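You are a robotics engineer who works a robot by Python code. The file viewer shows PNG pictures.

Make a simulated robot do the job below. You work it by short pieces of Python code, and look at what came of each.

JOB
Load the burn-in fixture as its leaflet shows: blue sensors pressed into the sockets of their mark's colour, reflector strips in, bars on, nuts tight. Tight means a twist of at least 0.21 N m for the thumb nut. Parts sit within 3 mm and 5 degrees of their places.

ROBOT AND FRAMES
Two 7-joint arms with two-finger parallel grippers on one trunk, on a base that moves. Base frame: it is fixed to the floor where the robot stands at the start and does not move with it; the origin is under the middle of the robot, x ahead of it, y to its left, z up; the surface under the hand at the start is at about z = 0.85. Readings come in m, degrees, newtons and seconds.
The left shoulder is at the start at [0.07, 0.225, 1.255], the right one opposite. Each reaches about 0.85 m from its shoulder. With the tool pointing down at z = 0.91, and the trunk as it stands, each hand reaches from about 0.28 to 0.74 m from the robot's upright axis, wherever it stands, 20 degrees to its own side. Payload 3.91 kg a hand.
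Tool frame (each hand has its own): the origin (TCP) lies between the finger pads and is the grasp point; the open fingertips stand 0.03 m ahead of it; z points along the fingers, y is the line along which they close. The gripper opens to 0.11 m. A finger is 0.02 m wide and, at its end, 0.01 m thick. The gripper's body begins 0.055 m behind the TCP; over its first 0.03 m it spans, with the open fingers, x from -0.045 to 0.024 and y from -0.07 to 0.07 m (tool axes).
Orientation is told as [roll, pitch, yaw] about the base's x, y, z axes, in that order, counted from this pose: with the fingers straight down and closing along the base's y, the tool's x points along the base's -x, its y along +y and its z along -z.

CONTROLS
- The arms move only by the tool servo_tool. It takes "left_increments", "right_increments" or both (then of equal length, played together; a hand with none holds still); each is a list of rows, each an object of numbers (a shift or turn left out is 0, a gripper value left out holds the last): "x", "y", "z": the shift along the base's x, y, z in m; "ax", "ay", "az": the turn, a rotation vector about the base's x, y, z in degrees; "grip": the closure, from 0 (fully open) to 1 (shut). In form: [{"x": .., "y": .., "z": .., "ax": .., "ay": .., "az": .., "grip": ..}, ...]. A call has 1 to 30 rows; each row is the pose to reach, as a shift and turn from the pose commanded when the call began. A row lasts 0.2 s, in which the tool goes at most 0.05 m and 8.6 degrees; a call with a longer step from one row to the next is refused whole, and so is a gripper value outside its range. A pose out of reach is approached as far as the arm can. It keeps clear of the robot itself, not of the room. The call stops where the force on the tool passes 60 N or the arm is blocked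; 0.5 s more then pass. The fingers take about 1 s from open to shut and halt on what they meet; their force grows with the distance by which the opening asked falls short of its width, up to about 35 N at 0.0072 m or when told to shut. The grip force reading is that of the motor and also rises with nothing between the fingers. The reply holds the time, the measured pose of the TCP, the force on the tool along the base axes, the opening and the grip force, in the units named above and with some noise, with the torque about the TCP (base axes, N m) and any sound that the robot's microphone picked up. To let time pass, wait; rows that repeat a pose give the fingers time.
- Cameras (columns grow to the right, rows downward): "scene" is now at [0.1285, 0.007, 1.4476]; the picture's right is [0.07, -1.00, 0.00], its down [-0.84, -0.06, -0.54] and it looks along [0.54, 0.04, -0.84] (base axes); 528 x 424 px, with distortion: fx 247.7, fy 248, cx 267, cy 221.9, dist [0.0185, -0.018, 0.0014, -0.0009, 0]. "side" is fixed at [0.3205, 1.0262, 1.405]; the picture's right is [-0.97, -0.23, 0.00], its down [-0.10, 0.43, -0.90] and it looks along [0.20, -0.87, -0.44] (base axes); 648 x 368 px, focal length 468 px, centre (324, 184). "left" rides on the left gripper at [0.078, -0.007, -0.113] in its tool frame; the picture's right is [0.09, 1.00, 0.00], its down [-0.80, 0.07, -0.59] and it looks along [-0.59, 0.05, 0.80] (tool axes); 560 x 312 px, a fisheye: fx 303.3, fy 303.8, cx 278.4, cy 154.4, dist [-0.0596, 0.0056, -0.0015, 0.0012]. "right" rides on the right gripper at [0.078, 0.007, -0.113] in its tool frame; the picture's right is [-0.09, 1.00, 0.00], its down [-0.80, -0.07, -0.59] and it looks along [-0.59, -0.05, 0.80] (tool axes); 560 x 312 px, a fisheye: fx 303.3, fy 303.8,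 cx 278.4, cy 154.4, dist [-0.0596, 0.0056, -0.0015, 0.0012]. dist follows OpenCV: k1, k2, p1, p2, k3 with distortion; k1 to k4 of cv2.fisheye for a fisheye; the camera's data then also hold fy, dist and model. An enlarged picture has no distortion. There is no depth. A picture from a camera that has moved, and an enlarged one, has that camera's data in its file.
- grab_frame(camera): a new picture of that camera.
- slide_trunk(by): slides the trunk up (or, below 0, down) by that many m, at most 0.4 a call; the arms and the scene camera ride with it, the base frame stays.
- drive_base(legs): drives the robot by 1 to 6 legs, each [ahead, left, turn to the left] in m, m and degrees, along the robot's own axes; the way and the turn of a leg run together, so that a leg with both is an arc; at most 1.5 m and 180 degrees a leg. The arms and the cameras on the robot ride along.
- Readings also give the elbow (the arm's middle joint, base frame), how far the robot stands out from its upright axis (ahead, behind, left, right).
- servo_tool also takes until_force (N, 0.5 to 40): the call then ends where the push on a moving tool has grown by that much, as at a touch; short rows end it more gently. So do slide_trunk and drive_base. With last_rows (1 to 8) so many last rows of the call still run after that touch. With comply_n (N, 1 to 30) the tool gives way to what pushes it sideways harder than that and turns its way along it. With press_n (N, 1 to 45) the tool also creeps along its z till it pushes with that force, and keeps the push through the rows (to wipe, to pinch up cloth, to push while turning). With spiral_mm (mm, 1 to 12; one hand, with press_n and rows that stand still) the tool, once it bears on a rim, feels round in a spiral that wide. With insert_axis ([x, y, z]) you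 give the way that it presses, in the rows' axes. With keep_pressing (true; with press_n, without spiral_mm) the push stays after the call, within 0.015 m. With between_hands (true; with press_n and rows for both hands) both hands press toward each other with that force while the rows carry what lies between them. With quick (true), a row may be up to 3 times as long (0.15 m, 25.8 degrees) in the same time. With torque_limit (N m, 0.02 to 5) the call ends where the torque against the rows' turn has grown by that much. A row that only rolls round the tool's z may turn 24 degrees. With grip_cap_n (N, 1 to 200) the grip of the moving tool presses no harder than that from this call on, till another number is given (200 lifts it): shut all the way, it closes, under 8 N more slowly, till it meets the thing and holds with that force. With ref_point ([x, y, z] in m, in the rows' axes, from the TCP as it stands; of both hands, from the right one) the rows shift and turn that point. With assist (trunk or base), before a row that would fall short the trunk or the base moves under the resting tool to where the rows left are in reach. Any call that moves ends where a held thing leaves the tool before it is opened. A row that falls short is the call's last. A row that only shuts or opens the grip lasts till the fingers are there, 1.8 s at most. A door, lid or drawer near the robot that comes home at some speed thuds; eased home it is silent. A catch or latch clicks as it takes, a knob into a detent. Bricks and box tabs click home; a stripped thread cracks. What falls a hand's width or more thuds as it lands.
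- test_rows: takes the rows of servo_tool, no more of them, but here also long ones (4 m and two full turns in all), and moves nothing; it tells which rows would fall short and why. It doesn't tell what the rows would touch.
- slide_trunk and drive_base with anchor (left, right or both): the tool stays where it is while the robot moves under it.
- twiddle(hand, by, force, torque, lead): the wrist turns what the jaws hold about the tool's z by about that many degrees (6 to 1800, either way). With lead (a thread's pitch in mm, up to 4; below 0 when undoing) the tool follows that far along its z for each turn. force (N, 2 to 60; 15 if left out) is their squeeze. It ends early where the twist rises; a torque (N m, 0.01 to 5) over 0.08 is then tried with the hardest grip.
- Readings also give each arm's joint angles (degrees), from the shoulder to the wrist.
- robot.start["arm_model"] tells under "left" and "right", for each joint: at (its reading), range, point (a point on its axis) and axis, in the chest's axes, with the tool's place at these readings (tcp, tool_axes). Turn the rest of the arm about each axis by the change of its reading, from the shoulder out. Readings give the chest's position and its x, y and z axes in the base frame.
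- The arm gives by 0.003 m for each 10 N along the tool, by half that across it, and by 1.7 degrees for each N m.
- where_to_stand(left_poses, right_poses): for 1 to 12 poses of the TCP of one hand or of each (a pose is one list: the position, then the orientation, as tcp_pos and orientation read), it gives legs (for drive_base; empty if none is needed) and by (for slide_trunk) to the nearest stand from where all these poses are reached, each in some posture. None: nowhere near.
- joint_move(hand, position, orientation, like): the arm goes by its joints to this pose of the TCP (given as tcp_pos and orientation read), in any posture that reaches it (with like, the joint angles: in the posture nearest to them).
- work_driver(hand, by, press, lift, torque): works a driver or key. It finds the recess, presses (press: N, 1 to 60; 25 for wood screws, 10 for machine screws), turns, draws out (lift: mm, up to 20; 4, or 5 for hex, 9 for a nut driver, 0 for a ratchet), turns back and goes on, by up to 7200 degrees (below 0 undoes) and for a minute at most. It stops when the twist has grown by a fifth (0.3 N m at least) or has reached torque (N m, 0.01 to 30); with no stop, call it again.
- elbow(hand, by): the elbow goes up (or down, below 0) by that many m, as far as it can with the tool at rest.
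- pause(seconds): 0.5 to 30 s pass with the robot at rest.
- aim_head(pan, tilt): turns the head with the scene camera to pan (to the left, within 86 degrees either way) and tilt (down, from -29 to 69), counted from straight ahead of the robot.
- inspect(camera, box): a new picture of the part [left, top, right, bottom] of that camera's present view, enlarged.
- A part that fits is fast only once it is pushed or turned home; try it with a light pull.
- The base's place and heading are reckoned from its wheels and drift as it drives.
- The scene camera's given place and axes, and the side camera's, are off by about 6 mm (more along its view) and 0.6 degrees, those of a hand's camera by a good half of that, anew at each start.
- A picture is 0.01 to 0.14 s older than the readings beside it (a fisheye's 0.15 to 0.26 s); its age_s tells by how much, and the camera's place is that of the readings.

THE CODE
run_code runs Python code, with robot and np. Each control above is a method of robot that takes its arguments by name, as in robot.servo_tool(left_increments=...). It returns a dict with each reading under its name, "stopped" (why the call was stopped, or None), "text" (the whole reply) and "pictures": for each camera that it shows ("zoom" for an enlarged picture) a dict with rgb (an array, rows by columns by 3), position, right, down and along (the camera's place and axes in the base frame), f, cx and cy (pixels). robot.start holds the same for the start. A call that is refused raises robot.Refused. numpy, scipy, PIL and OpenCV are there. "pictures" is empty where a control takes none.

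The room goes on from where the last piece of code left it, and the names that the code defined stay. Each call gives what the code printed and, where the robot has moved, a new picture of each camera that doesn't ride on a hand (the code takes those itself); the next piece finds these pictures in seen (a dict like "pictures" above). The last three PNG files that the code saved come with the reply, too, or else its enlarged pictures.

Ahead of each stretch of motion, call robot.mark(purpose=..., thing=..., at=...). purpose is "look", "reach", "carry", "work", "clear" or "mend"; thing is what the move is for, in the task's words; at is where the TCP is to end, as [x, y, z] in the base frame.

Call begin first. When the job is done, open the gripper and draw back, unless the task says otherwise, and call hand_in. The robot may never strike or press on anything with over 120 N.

Request:
begin()

```text
The code runs in /workdir/runs/start0.
time: 0.0
left_tcp_pos: [0.3781, 0.3455, 1.1704]
left_orientation: [-0.1, 0.0, 0.0]
left_force: [0.2, 0.2, 0.5]
left_moment: [-0.01, 0.0, -0.04]
left_finger_gap: 0.1101
left_grasp_force: 0.1
left_joint angles: [-5.3, 125.7, 22.5, 119.1, -83.6, 38.0, 130.3]
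left_elbow: [0.1066, 0.4628, 1.4319]
right_tcp_pos: [0.5405, -0.0732, 1.1767]
right_orientation: [-0.1, 0.0, 0.1]
right_force: [-1.1, 0.1, 0.2]
right_moment: [0.03, 0.01, 0.01]
right_finger_gap: 0.11
right_grasp_force: 0.0
right_joint angles: [128.9, 10.5, -117.6, 74.1, -83.7, 41.6, 146.4]
right_elbow: [0.3087, -0.2594, 1.432]
trunk travel left (down, up): [-0.75, 0.19]
robot x, y, heading: [-0.0027, 0.0004, 0.0]
stands out: [0.593, 0.265, 0.547, 0.339]
chest position: [0.0053, 0.0011, 1.2545]
chest axes: [[1.0, 0.0, -0.0038], [0.0, 1.0, -0.0014], [0.0038, 0.0014, 1.0]]
head pan, tilt: [4.0, 57.0]
at 0 s; pictures: scene, side
```

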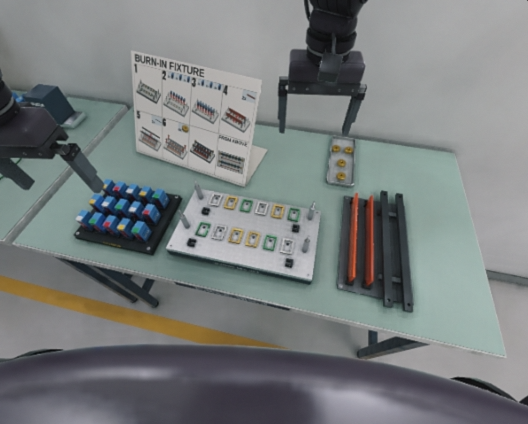

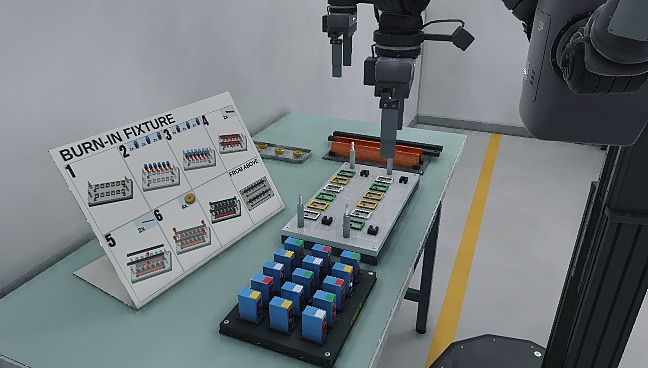

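```python
from PIL import Image
import cv2
print(robot.start.keys())
for k,v in robot.start['pictures'].items():
    print(k,{a:b for a,b in v.items() if a!='rgb'})
def save(p,name): Image.fromarray(p['rgb']).save(name)
r=robot.inspect(camera='scene',box=[125,45,275,190]); print(r['text']); save(r['pictures']['zoom'],'a.png')
r=robot.inspect(camera='side',box=[40,85,300,315]); save(r['pictures']['zoom'],'b.png')
r=robot.inspect(camera='scene',box=[160,175,330,295]); save(r['pictures']['zoom'],'c.png')
```

```text
dict_keys(['stopped', 'text', 'time', 'left_tcp_pos', 'left_orientation', 'left_force', 'left_moment', 'left_finger_gap', 'left_grasp_force', 'left_joint angles', 'left_elbow', 'right_tcp_pos', 'right_orientation', 'right_force', 'right_moment', 'right_finger_gap', 'right_grasp_force', 'right_joint angles', 'right_elbow', 'trunk travel left (down, up)', 'robot x, y, heading', 'stands out', 'chest position', 'chest axes', 'head pan, tilt', 'pictures', 'arm_model'])
scene {'position': array([0.1285, 0.007 , 1.4476]), 'right': array([ 0.0689, -0.9976,  0.0011]), 'down': array([-0.8384, -0.0585, -0.5419]), 'along': array([ 0.5406,  0.0364, -0.8405]), 'f': 247.7, 'cx': 267.0, 'cy': 221.9, 'fy': 248.0, 'dist': array([ 0.0185, -0.018 ,  0.0014, -0.0009,  0.    ]), 'model': 'radial', 'age_s': 0.046}
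right {'position': array([ 0.4625, -0.0654,  1.2915]), 'right': array([ 0.0869,  0.9962, -0.0011]), 'down': array([ 0.8009, -0.0691,  0.5949]), 'along': array([ 0.5926, -0.0527, -0.8038]), 'f': 303.3, 'cx': 278.4, 'cy': 154.4, 'fy': 303.8, 'dist': array([-0.0596,  0.0056, -0.0015,  0.0012]), 'model': 'fisheye', 'age_s': 0.201}
left {'position': array([0.2992, 0.3378, 1.2834]), 'right': array([-0.0866,  0.9962, -0.0014]), 'down': array([0.8004, 0.0703, 0.5953]), 'along': array([ 0.5932,  0.0505, -0.8035]), 'f': 303.3, 'cx': 278.4, 'cy': 154.4, 'fy': 303.8, 'dist': array([-0.0596,  0.0056, -0.0015,  0.0012]), 'model': 'fisheye', 'age_s': 0.16}
side {'position': array([0.3205, 1.0262, 1.405 ]), 'right': array([-0.9735, -0.2285,  0.    ]), 'down': array([-0.1016,  0.4328, -0.8958]), 'along': array([ 0.2047, -0.8721, -0.4445]), 'f': 468.5, 'cx': 324.0, 'cy': 184.0, 'age_s': 0.062}
2.94 times; it has an f, cx and cy of its own
at 0 s; pictures: a.png, b.png, c.png
```

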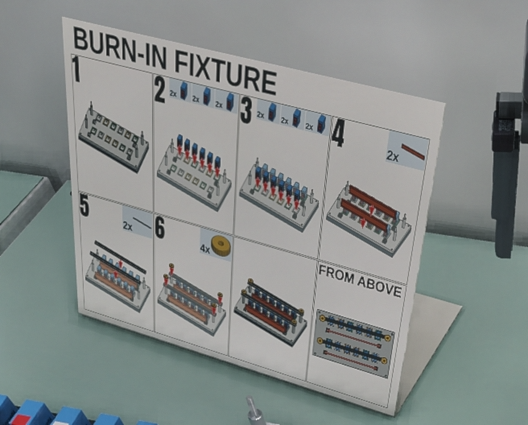

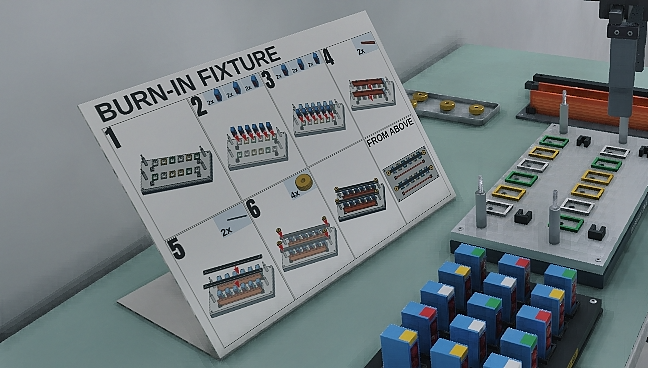

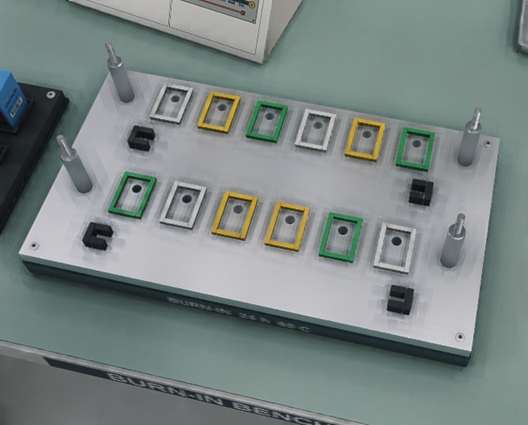

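```python
def zoom(cam,box,name=None):
    r=robot.inspect(camera=cam,box=box); p=r['pictures']['zoom']
    if name: save(p,name)
    return p
def mosaic(ps,name,cols=2,scale=1):
    ims=[p['rgb'] if isinstance(p,dict) else p for p in ps]
    h=max(i.shape[0] for i in ims); w=max(i.shape[1] for i in ims)
    rows=(len(ims)+cols-1)//cols
    M=np.zeros((rows*h,cols*w,3),np.uint8)
    for k,i in enumerate(ims):
        M[(k//cols)*h:(k//cols)*h+i.shape[0],(k%cols)*w:(k%cols)*w+i.shape[1]]=i
    if scale!=1: M=cv2.resize(M,None,fx=scale,fy=scale,interpolation=cv2.INTER_CUBIC)
    Image.fromarray(M).save(name)
ps=[zoom('scene',b) for b in ([130,62,195,117],[185,68,255,138],[130,110,195,170],[185,120,255,185])]
mosaic(ps,'a.png',2,1.3)
ps=[zoom('side',b) for b in ([110,130,200,200],[180,100,265,170],[160,185,250,260],[215,160,290,225])]
mosaic(ps,'b.png',2,1.3)
ps=[robot.grab_frame(camera=c)['pictures'][c] for c in ('left','right')]
mosaic(ps,'c.png',1,1.6)
```

```text
at 0 s; pictures: a.png, b.png, c.png
```

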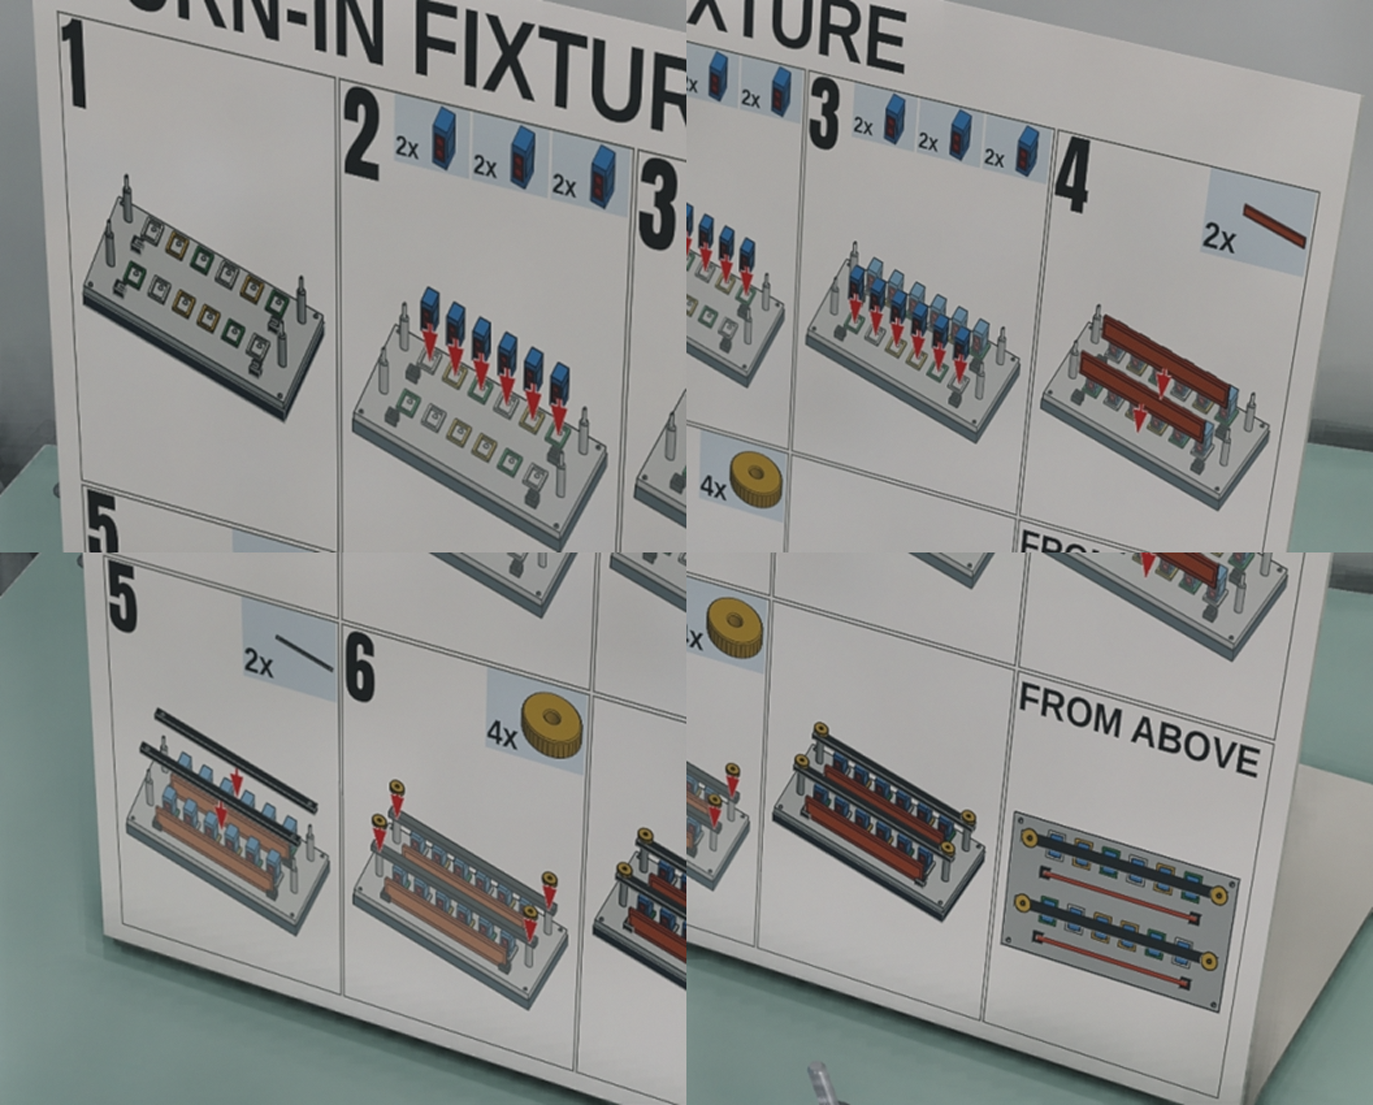

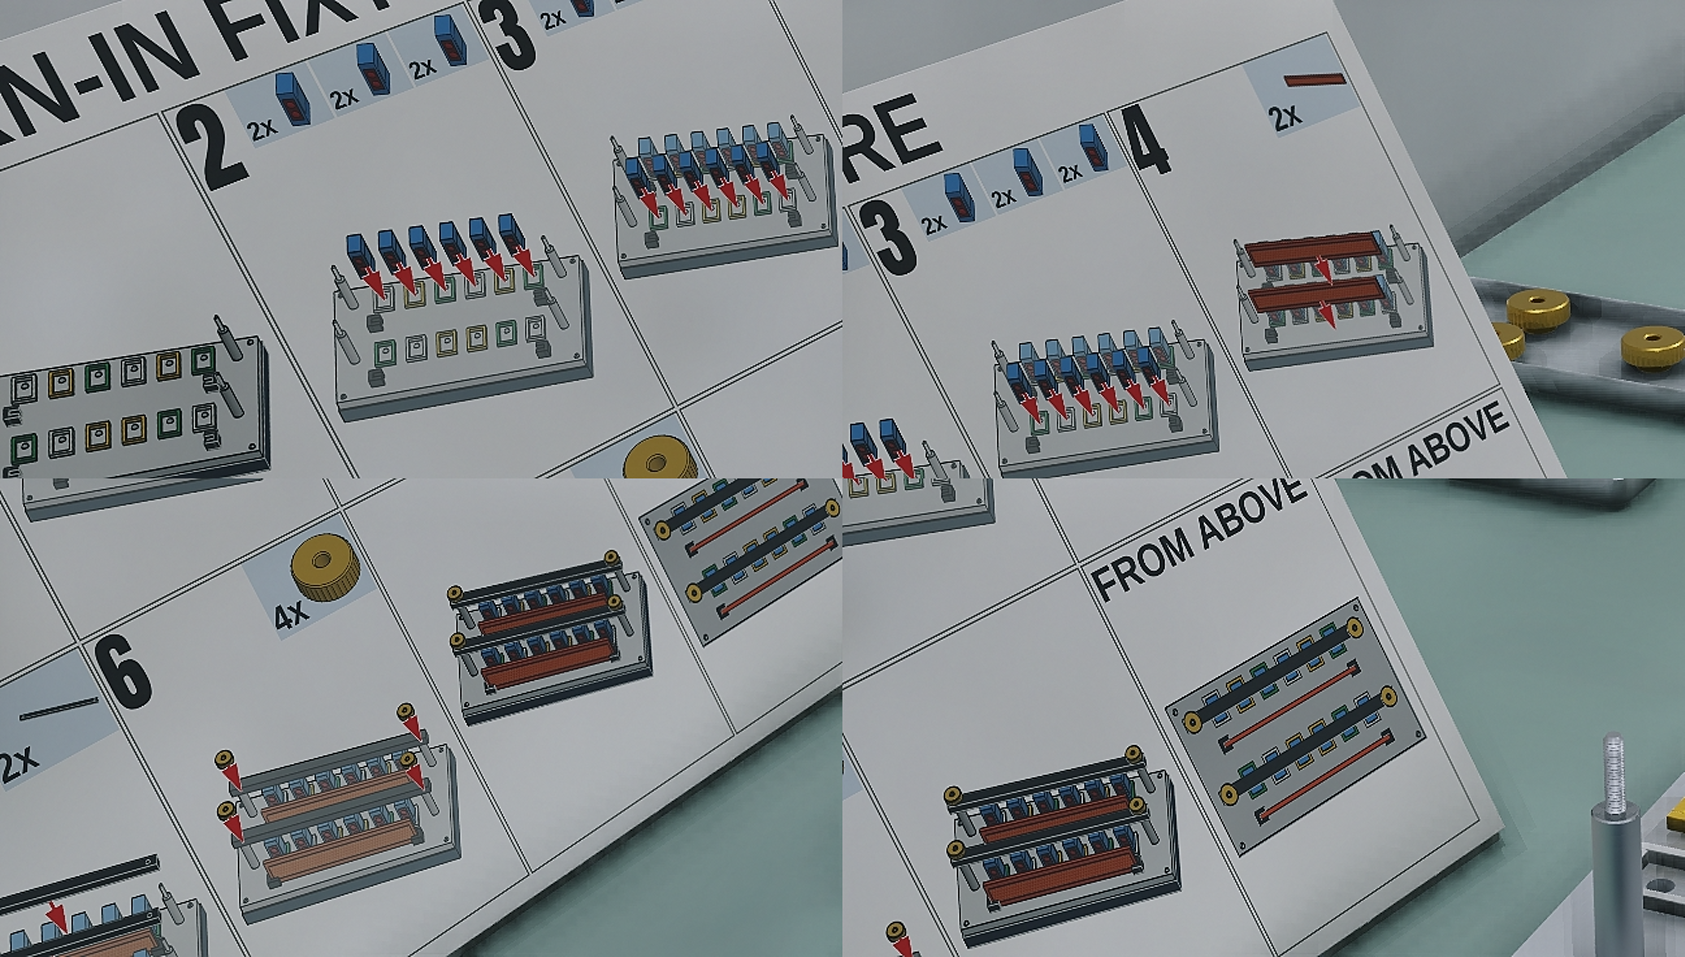

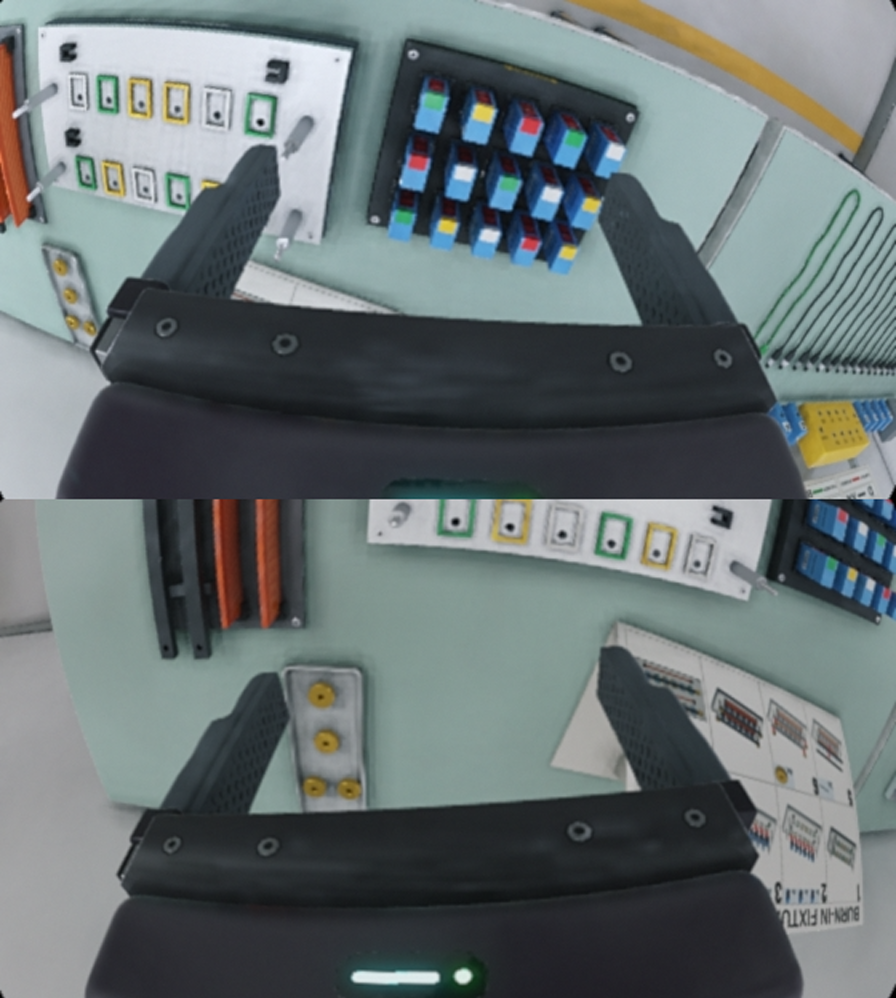

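```python
ps=[zoom('scene',b) for b in ([70,170,190,260],[325,180,425,320],[315,130,370,195])]
ps.append(zoom('side',[215,225,385,368]))
mosaic(ps,'a.png',2,1.3)
ps=[zoom('left',b) for b in ([225,15,405,175],[15,10,235,165])]
mosaic(ps,'b.png',2,1.5)
ps=[zoom('side',b) for b in ([315,120,450,190],[275,135,425,265],[250,135,320,170],[225,275,300,350])]
mosaic(ps,'c.png',2,1.2)
```

```text
at 0 s; pictures: a.png, b.png, c.png
```

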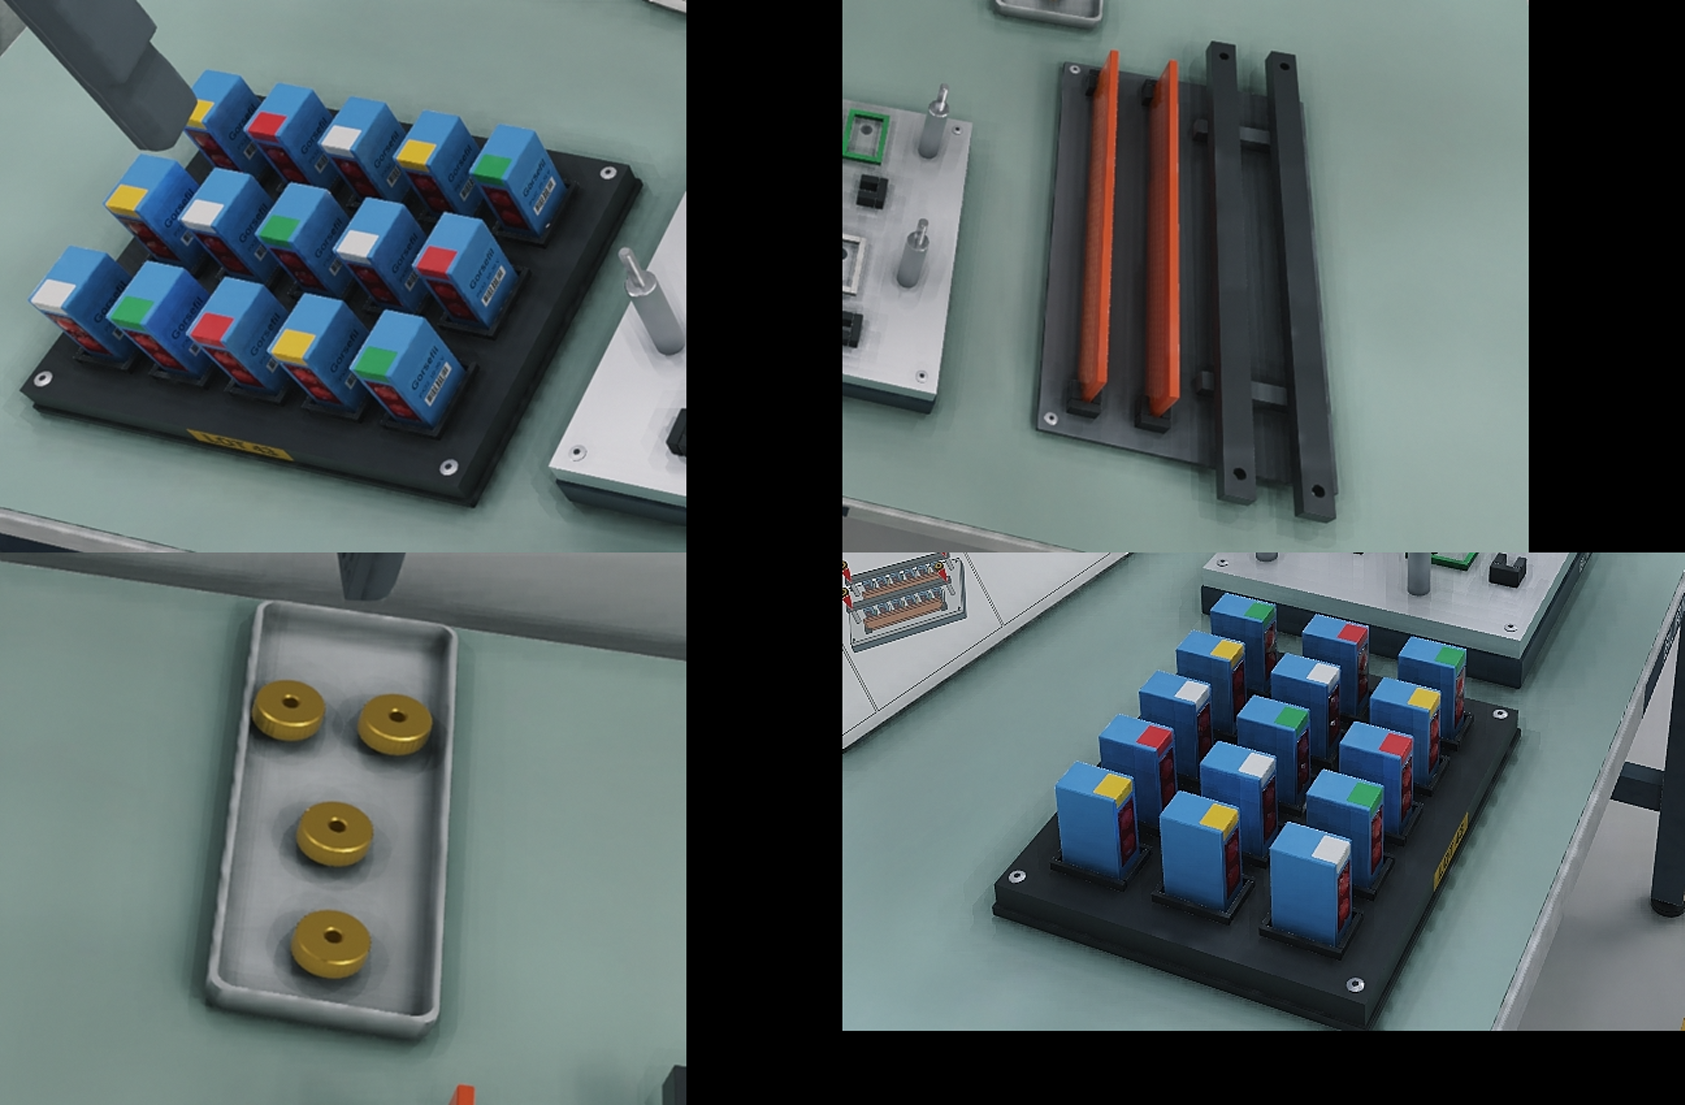

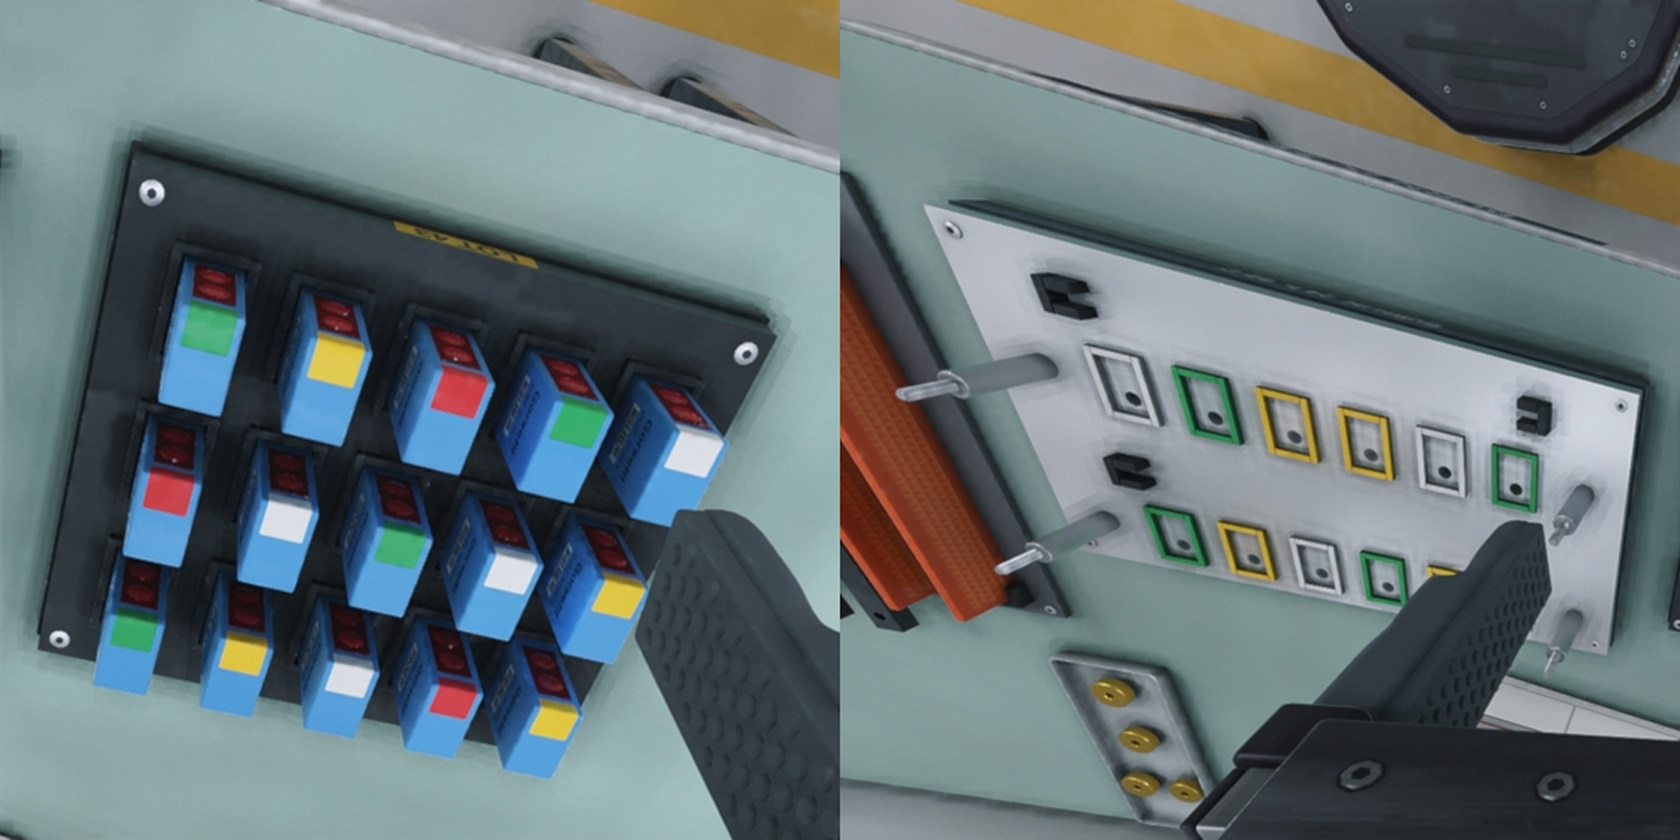

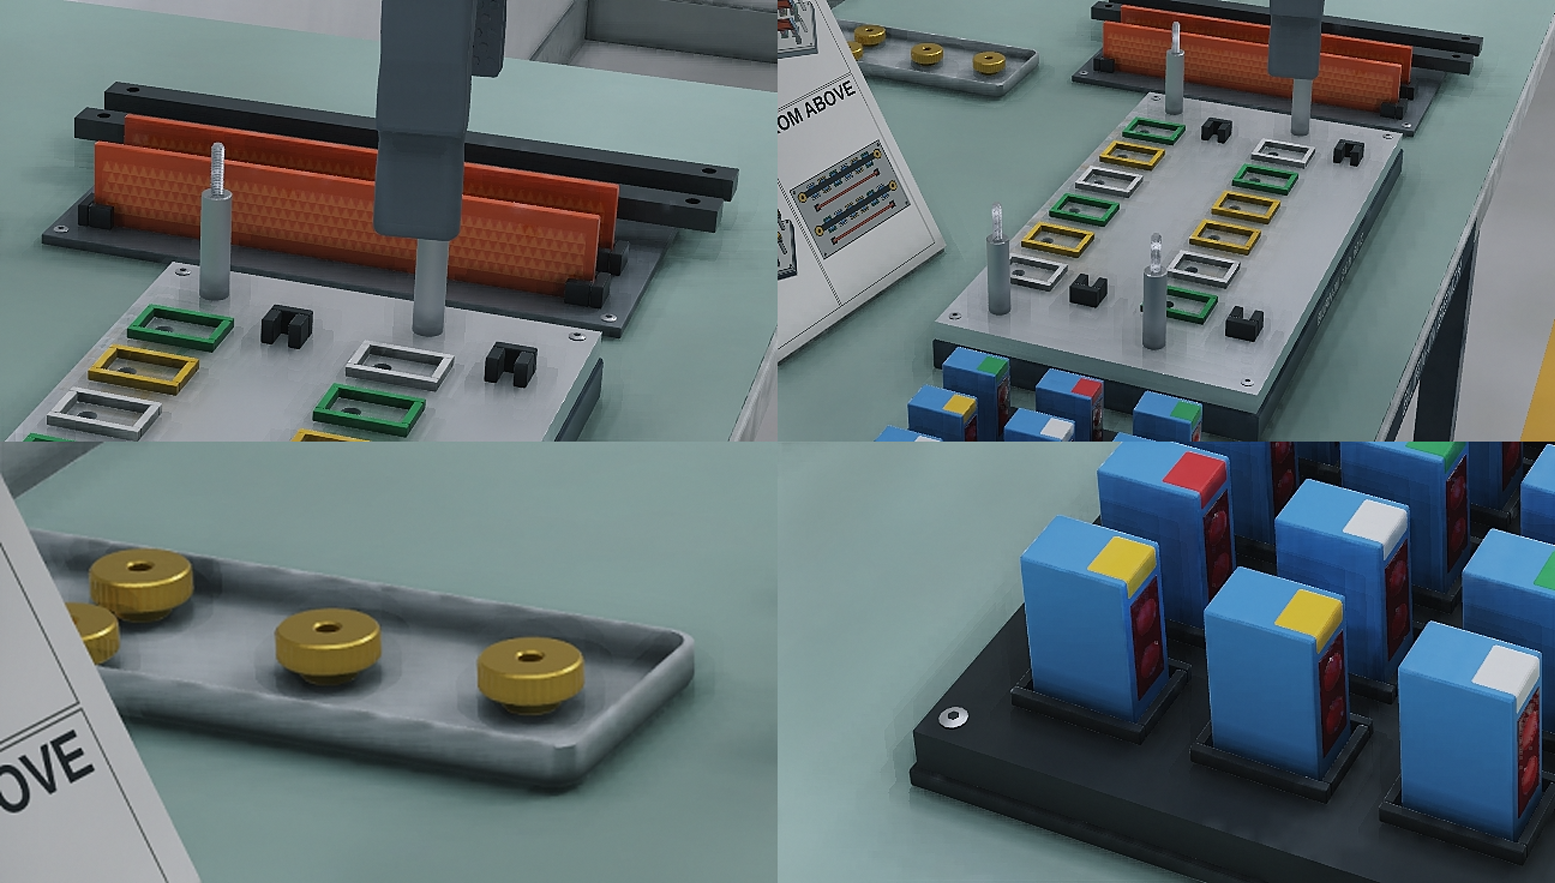

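```python
import pickle, json
from scipy.spatial.transform import Rotation as Rot
from scipy.optimize import least_squares
np.set_printoptions(precision=4,suppress=True,linewidth=160)
def ray(p,u,v):
    if p.get('model')=='fisheye':
        K=np.array([[p['f'],0,p['cx']],[0,p['fy'],p['cy']],[0,0,1.]])
        x,y=cv2.fisheye.undistortPoints(np.array([[[u,v]]],float),K,np.array(p['dist'],float))[0,0]
    elif p.get('model')=='radial':
        K=np.array([[p['f'],0,p['cx']],[0,p['fy'],p['cy']],[0,0,1.]])
        x,y=cv2.undistortPoints(np.array([[[u,v]]],float),K,np.array(p['dist'],float))[0,0]
    else:
        x=(u-p['cx'])/p['f']; y=(v-p['cy'])/p.get('fy',p['f'])
    d=x*np.array(p['right'])+y*np.array(p['down'])+np.array(p['along'])
    return np.array(p['position']),d/np.linalg.norm(d)
def proj(p,X):
    X=np.atleast_2d(X)-np.array(p['position'])
    c=np.stack([X@p['right'],X@p['down'],X@p['along']],1)
    if p.get('model')=='fisheye':
        K=np.array([[p['f'],0,p['cx']],[0,p['fy'],p['cy']],[0,0,1.]])
        return cv2.fisheye.projectPoints(c[None],np.zeros(3),np.zeros(3),K,np.array(p['dist'],float))[0][0]
    if p.get('model')=='radial':
        K=np.array([[p['f'],0,p['cx']],[0,p['fy'],p['cy']],[0,0,1.]])
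        return cv2.projectPoints(c,np.zeros(3),np.zeros(3),K,np.array(p['dist'],float))[0][:,0]
    return np.stack([c[:,0]/c[:,2]*p['f']+p['cx'],c[:,1]/c[:,2]*p.get('fy',p['f'])+p['cy']],1)
def onz(p,u,v,z):
    o,d=ray(p,u,v); return o+d*(z-o[2])/d[2]
def tri(rays):
    A=np.zeros((3,3));b=np.zeros(3)
    for o,d in rays:
        M=np.eye(3)-np.outer(d,d);A+=M;b+=M@o
    X=np.linalg.solve(A,b)
    return X,[np.linalg.norm(np.cross(X-o,d)) for o,d in rays]
Z={}
Z['sc_fixL']=zoom('scene',[160,180,248,270])
Z['sc_fixR']=zoom('scene',[240,195,328,290])
Z['sc_tray']=zoom('scene',[70,170,190,260])
for k in Z: print(k,Z[k]['rgb'].shape,{a:b for a,b in Z[k].items() if a!='rgb'})
def big(p,name,s=2):
    Image.fromarray(cv2.resize(p['rgb'],None,fx=s,fy=s,interpolation=cv2.INTER_CUBIC)).save(name)
big(Z['sc_fixL'],'a.png');big(Z['sc_fixR'],'b.png');big(Z['sc_tray'],'c.png')
print(robot.start['arm_model'])
```

```text
sc_fixL (425, 528, 3) {'position': array([0.1285, 0.007 , 1.4476]), 'right': array([ 0.0689, -0.9976,  0.0011]), 'down': array([-0.8384, -0.0585, -0.5419]), 'along': array([ 0.5406,  0.0364, -0.8405]), 'f': 1171.4, 'cx': 560.8, 'cy': 198.0, 'age_s': 0.046}
sc_fixR (425, 528, 3) {'position': array([0.1285, 0.007 , 1.4476]), 'right': array([ 0.0689, -0.9976,  0.0011]), 'down': array([-0.8384, -0.0585, -0.5419]), 'along': array([ 0.5406,  0.0364, -0.8405]), 'f': 1111.5, 'cx': 187.5, 'cy': 120.6, 'age_s': 0.046}
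sc_tray (425, 528, 3) {'position': array([0.1285, 0.007 , 1.4476]), 'right': array([ 0.0689, -0.9976,  0.0011]), 'down': array([-0.8384, -0.0585, -0.5419]), 'along': array([ 0.5406,  0.0364, -0.8405]), 'f': 1097.8, 'cx': 867.9, 'cy': 243.1, 'age_s': 0.046}
{'left': {'at': [-5.27, 125.73, 22.53, 119.06, -83.59, 38.0, 130.27], 'range': [[-66.0, 170.0], [-23.0, 147.0], [-147.0, 147.0], [2.0, 144.0], [-84.0, 84.0], [-115.0, 115.0], [-172.0, 172.0]], 'point': [[0.0653, 0.1533, 0.0007], [0.0653, 0.2233, 0.0007], [0.0699, 0.2963, 0.0532], [0.0997, 0.4621, 0.1801], [0.3387, 0.306, 0.1687], [0.3689, 0.3414, 0.1098], [0.3693, 0.3415, 0.0548]], 'axis': [[0.0, -1.0, -0.0014], [0.9961, 0.0001, -0.0881], [-0.0515, -0.811, -0.5827], [0.3155, 0.5404, -0.78], [-0.5052, -0.6001, -0.6202], [-0.763, 0.6464, -0.0039], [-0.0067, -0.0018, 1.0]], 'slides': [False, False, False, False, False, False, False], 'tcp': [0.3702, 0.3417, -0.0801], 'tool_axes': [[-1.0, 0.0001, -0.0067], [0.0001, 1.0, 0.0018], [0.0067, 0.0018, -1.0]]}, 'right': {'at': [128.94, 10.54, -117.63, 74.14, -83.68, 41.56, 146.43], 'range': [[-66.0, 170.0], [-23.0, 147.0], [-147.0, 147.0], [2.0, 144.0], [-84.0, 84.0], [-115.0, 115.0], [-172.0, 172.0]], 'point': [[0.0653, -0.1567, 0.0002], [0.0653, -0.2267, 0.0001], [0.1339, -0.2432, 0.056], [0.3024, -0.2644, 0.1812], [0.4889, -0.0481, 0.1726], [0.5307, -0.0755, 0.1167], [0.5311, -0.0754, 0.0617]], 'axis': [[0.0, -1.0, -0.0014], [0.6314, 0.0011, -0.7754], [0.7624, -0.1837, 0.6205], [-0.4936, 0.4549, 0.7412], [0.6189, -0.4149, 0.6669], [0.5529, 0.8333, 0.0053], [0.0069, 0.0018, -1.0]], 'slides': [False, False, False, False, False, False, False], 'tcp': [0.532, -0.0752, -0.0733], 'tool_axes': [[-1.0, -0.0001, -0.0069], [-0.0001, 1.0, 0.0018], [0.0069, 0.0018, -1.0]]}}
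at 0 s; pictures: a.png, b.png, c.png
```

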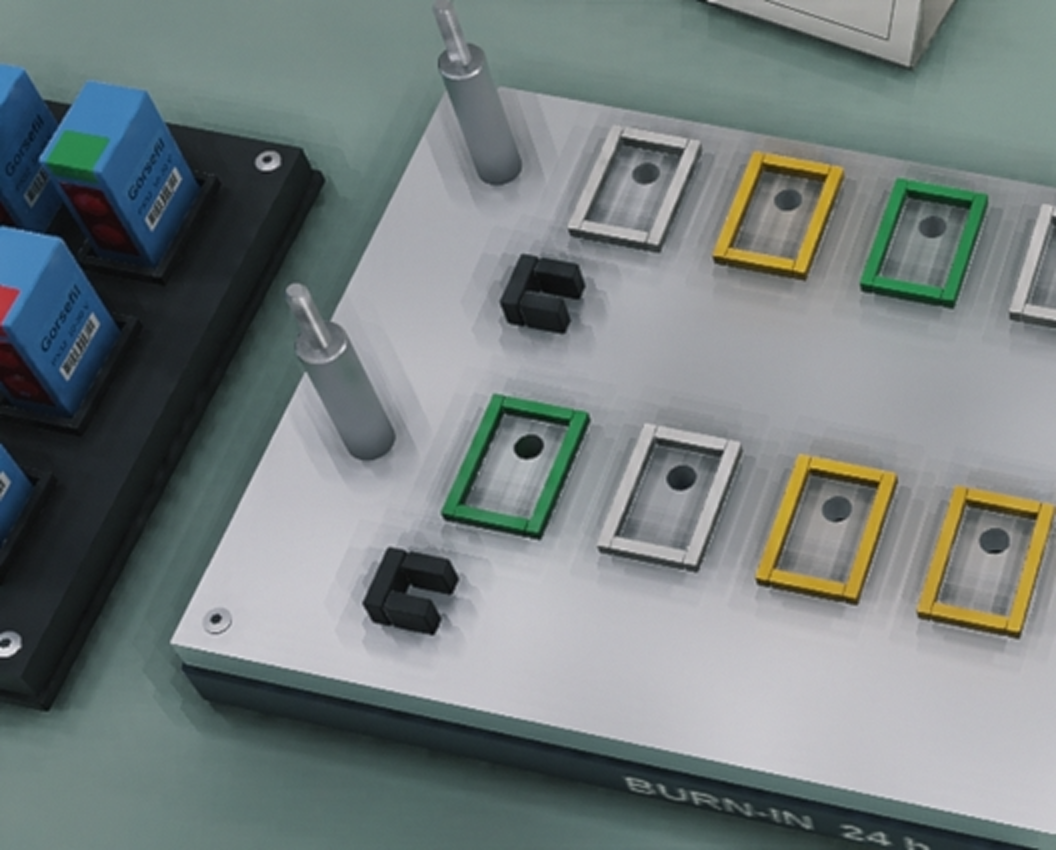

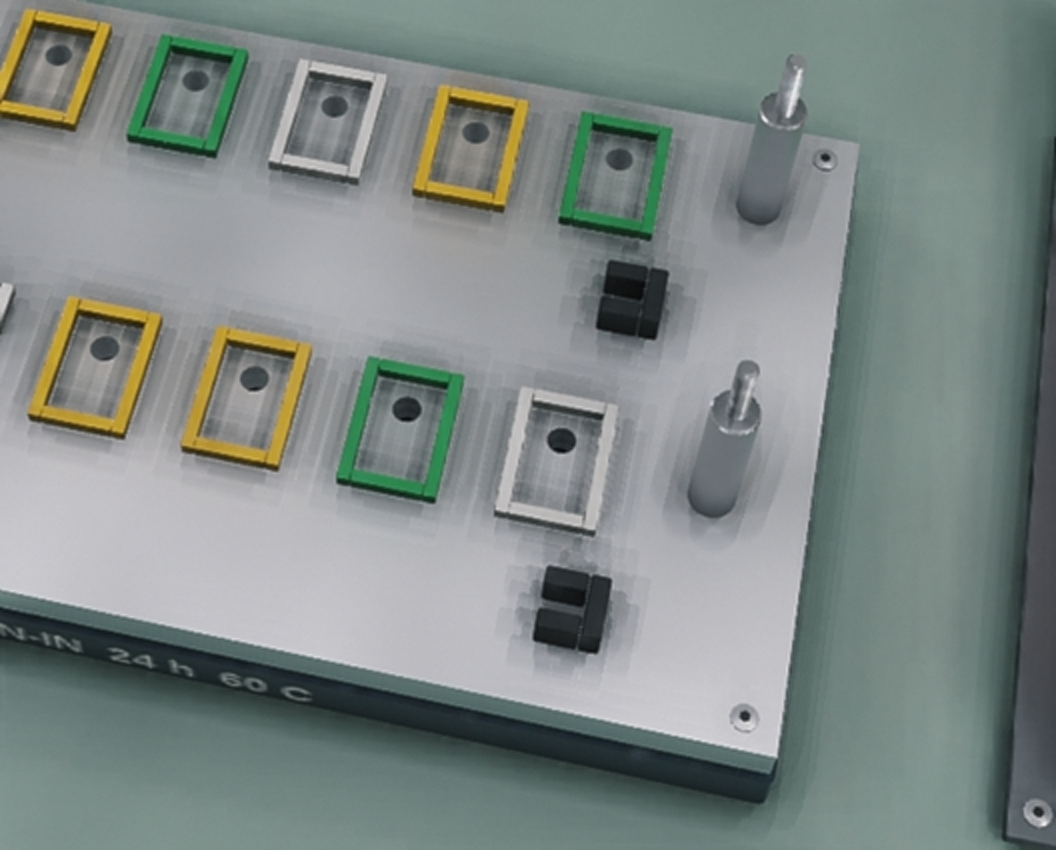

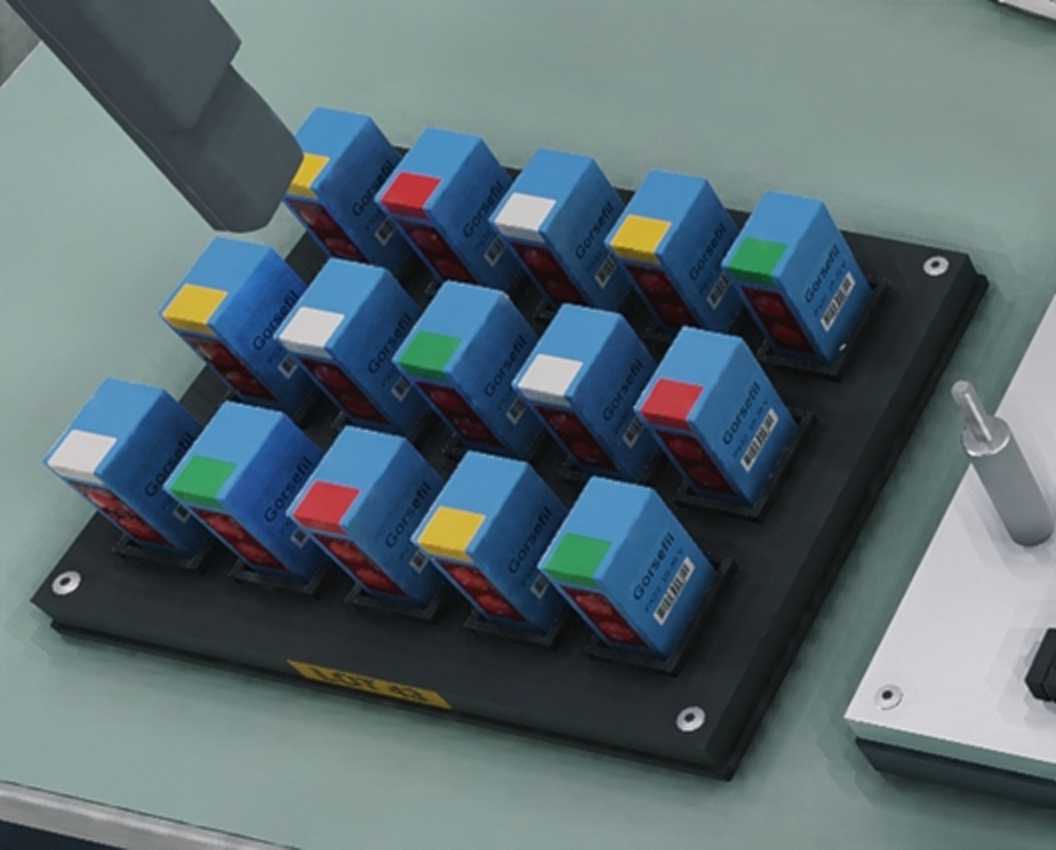

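```python
Z['sd_fix']=zoom('side',[275,135,425,265])
Z['l_fix']=zoom('left',[20,10,230,165])
Z['r_fix']=zoom('right',[220,0,500,80])
Z['l_tray']=zoom('left',[225,15,405,175])
Z['sd_tray']=zoom('side',[215,225,385,368])
for k in Z: print(k,Z[k]['rgb'].shape,Z[k]['position'],Z[k]['along'],Z[k]['f'],Z[k]['cx'],Z[k]['cy'])
big(Z['sd_fix'],'a.png');big(Z['l_fix'],'b.png');big(Z['r_fix'],'c.png')
```

```text
sc_fixL (425, 528, 3) [0.1285 0.007  1.4476] [ 0.5406  0.0364 -0.8405] 1171.4 560.8 198.0
sc_fixR (425, 528, 3) [0.1285 0.007  1.4476] [ 0.5406  0.0364 -0.8405] 1111.5 187.5 120.6
sc_tray (425, 528, 3) [0.1285 0.007  1.4476] [ 0.5406  0.0364 -0.8405] 1097.8 867.9 243.1
sd_fix (368, 648, 3) [0.3205 1.0262 1.405 ] [ 0.2047 -0.8721 -0.4445] 1326.1 250.4 138.7
l_fix (560, 560, 3) [0.2992 0.3378 1.2834] [ 0.5932  0.0505 -0.8035] 427.1 628.7 444.3
r_fix (560, 560, 3) [ 0.4625 -0.0654  1.2915] [ 0.5926 -0.0527 -0.8038] 420.6 91.9 496.1
l_tray (560, 560, 3) [0.2992 0.3378 1.2834] [ 0.5932  0.0505 -0.8035] 810.3 157.9 471.1
sd_tray (368, 648, 3) [0.3205 1.0262 1.405 ] [ 0.2047 -0.8721 -0.4445] 1205.5 385.8 -105.5
at 0 s; pictures: a.png, b.png, c.png
```

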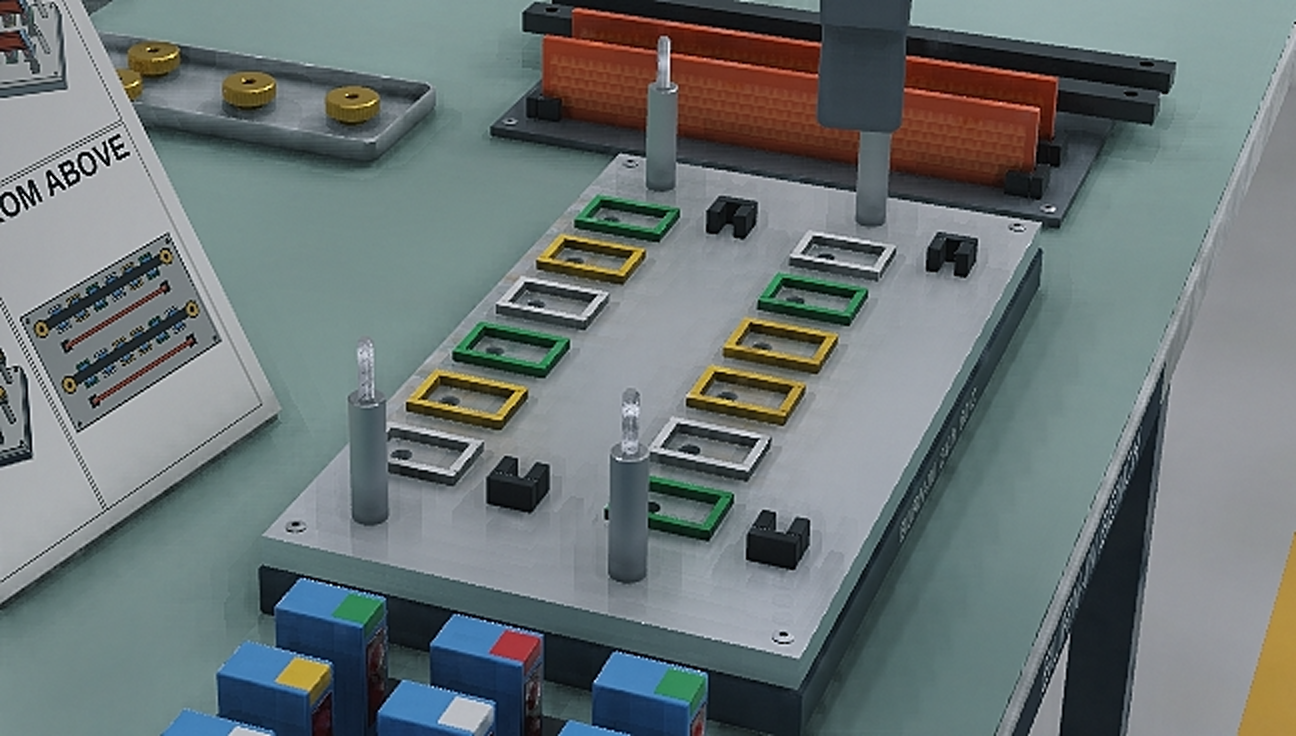

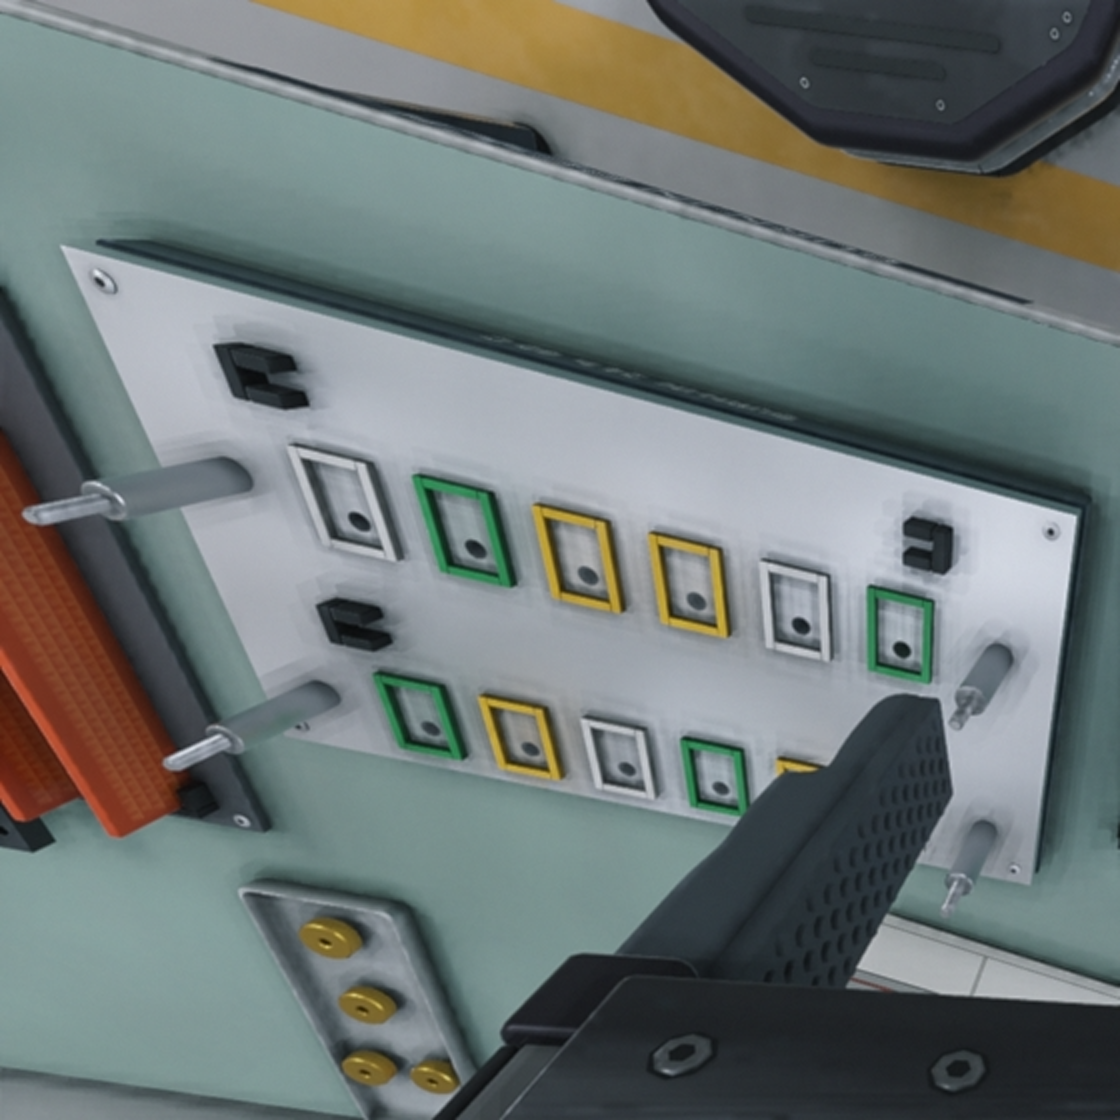

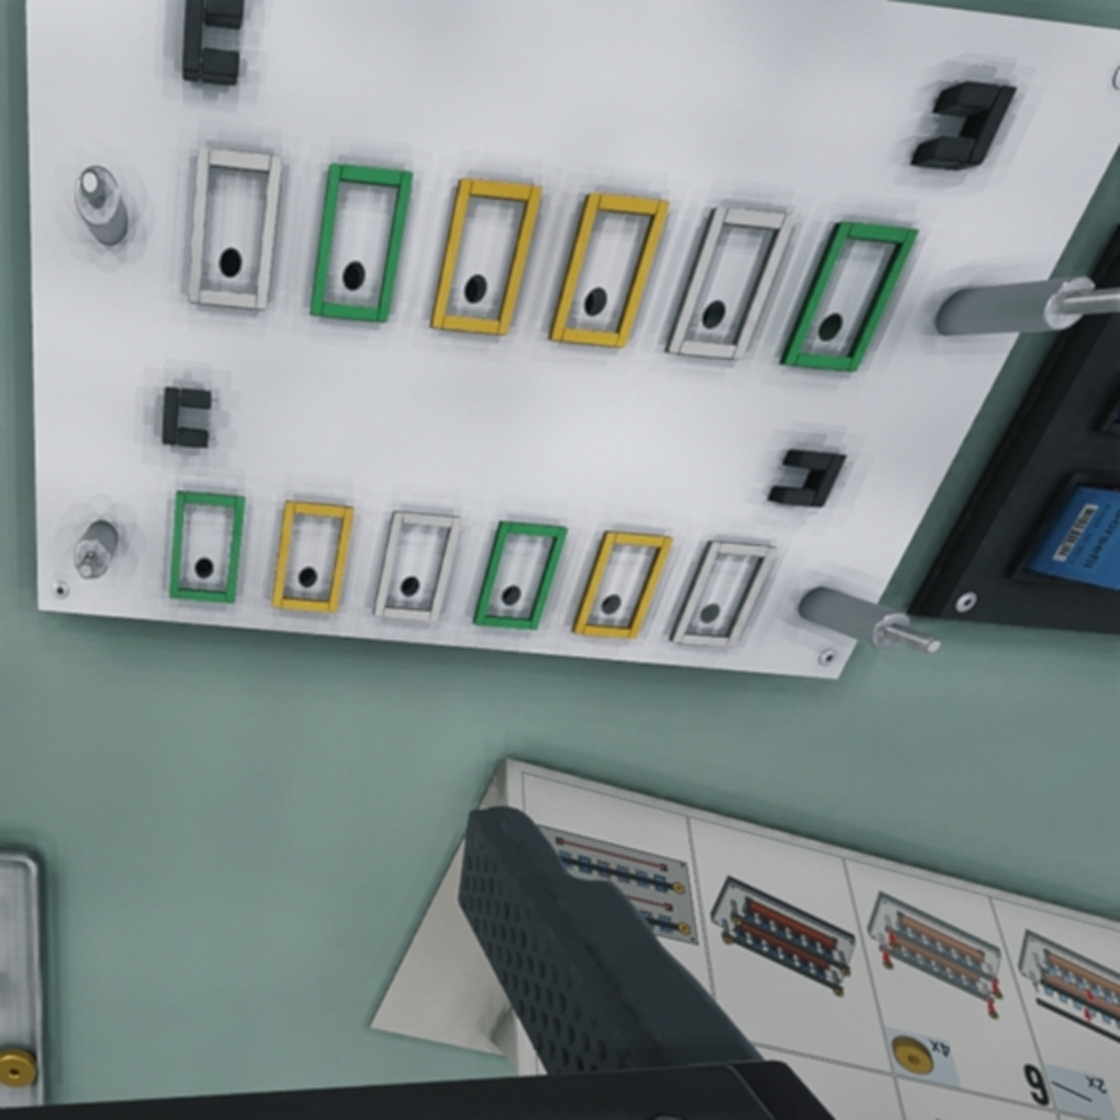

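```python
big(Z['l_tray'],'a.png');big(Z['sd_tray'],'b.png')
```

```text
at 0 s; pictures: a.png, b.png
```

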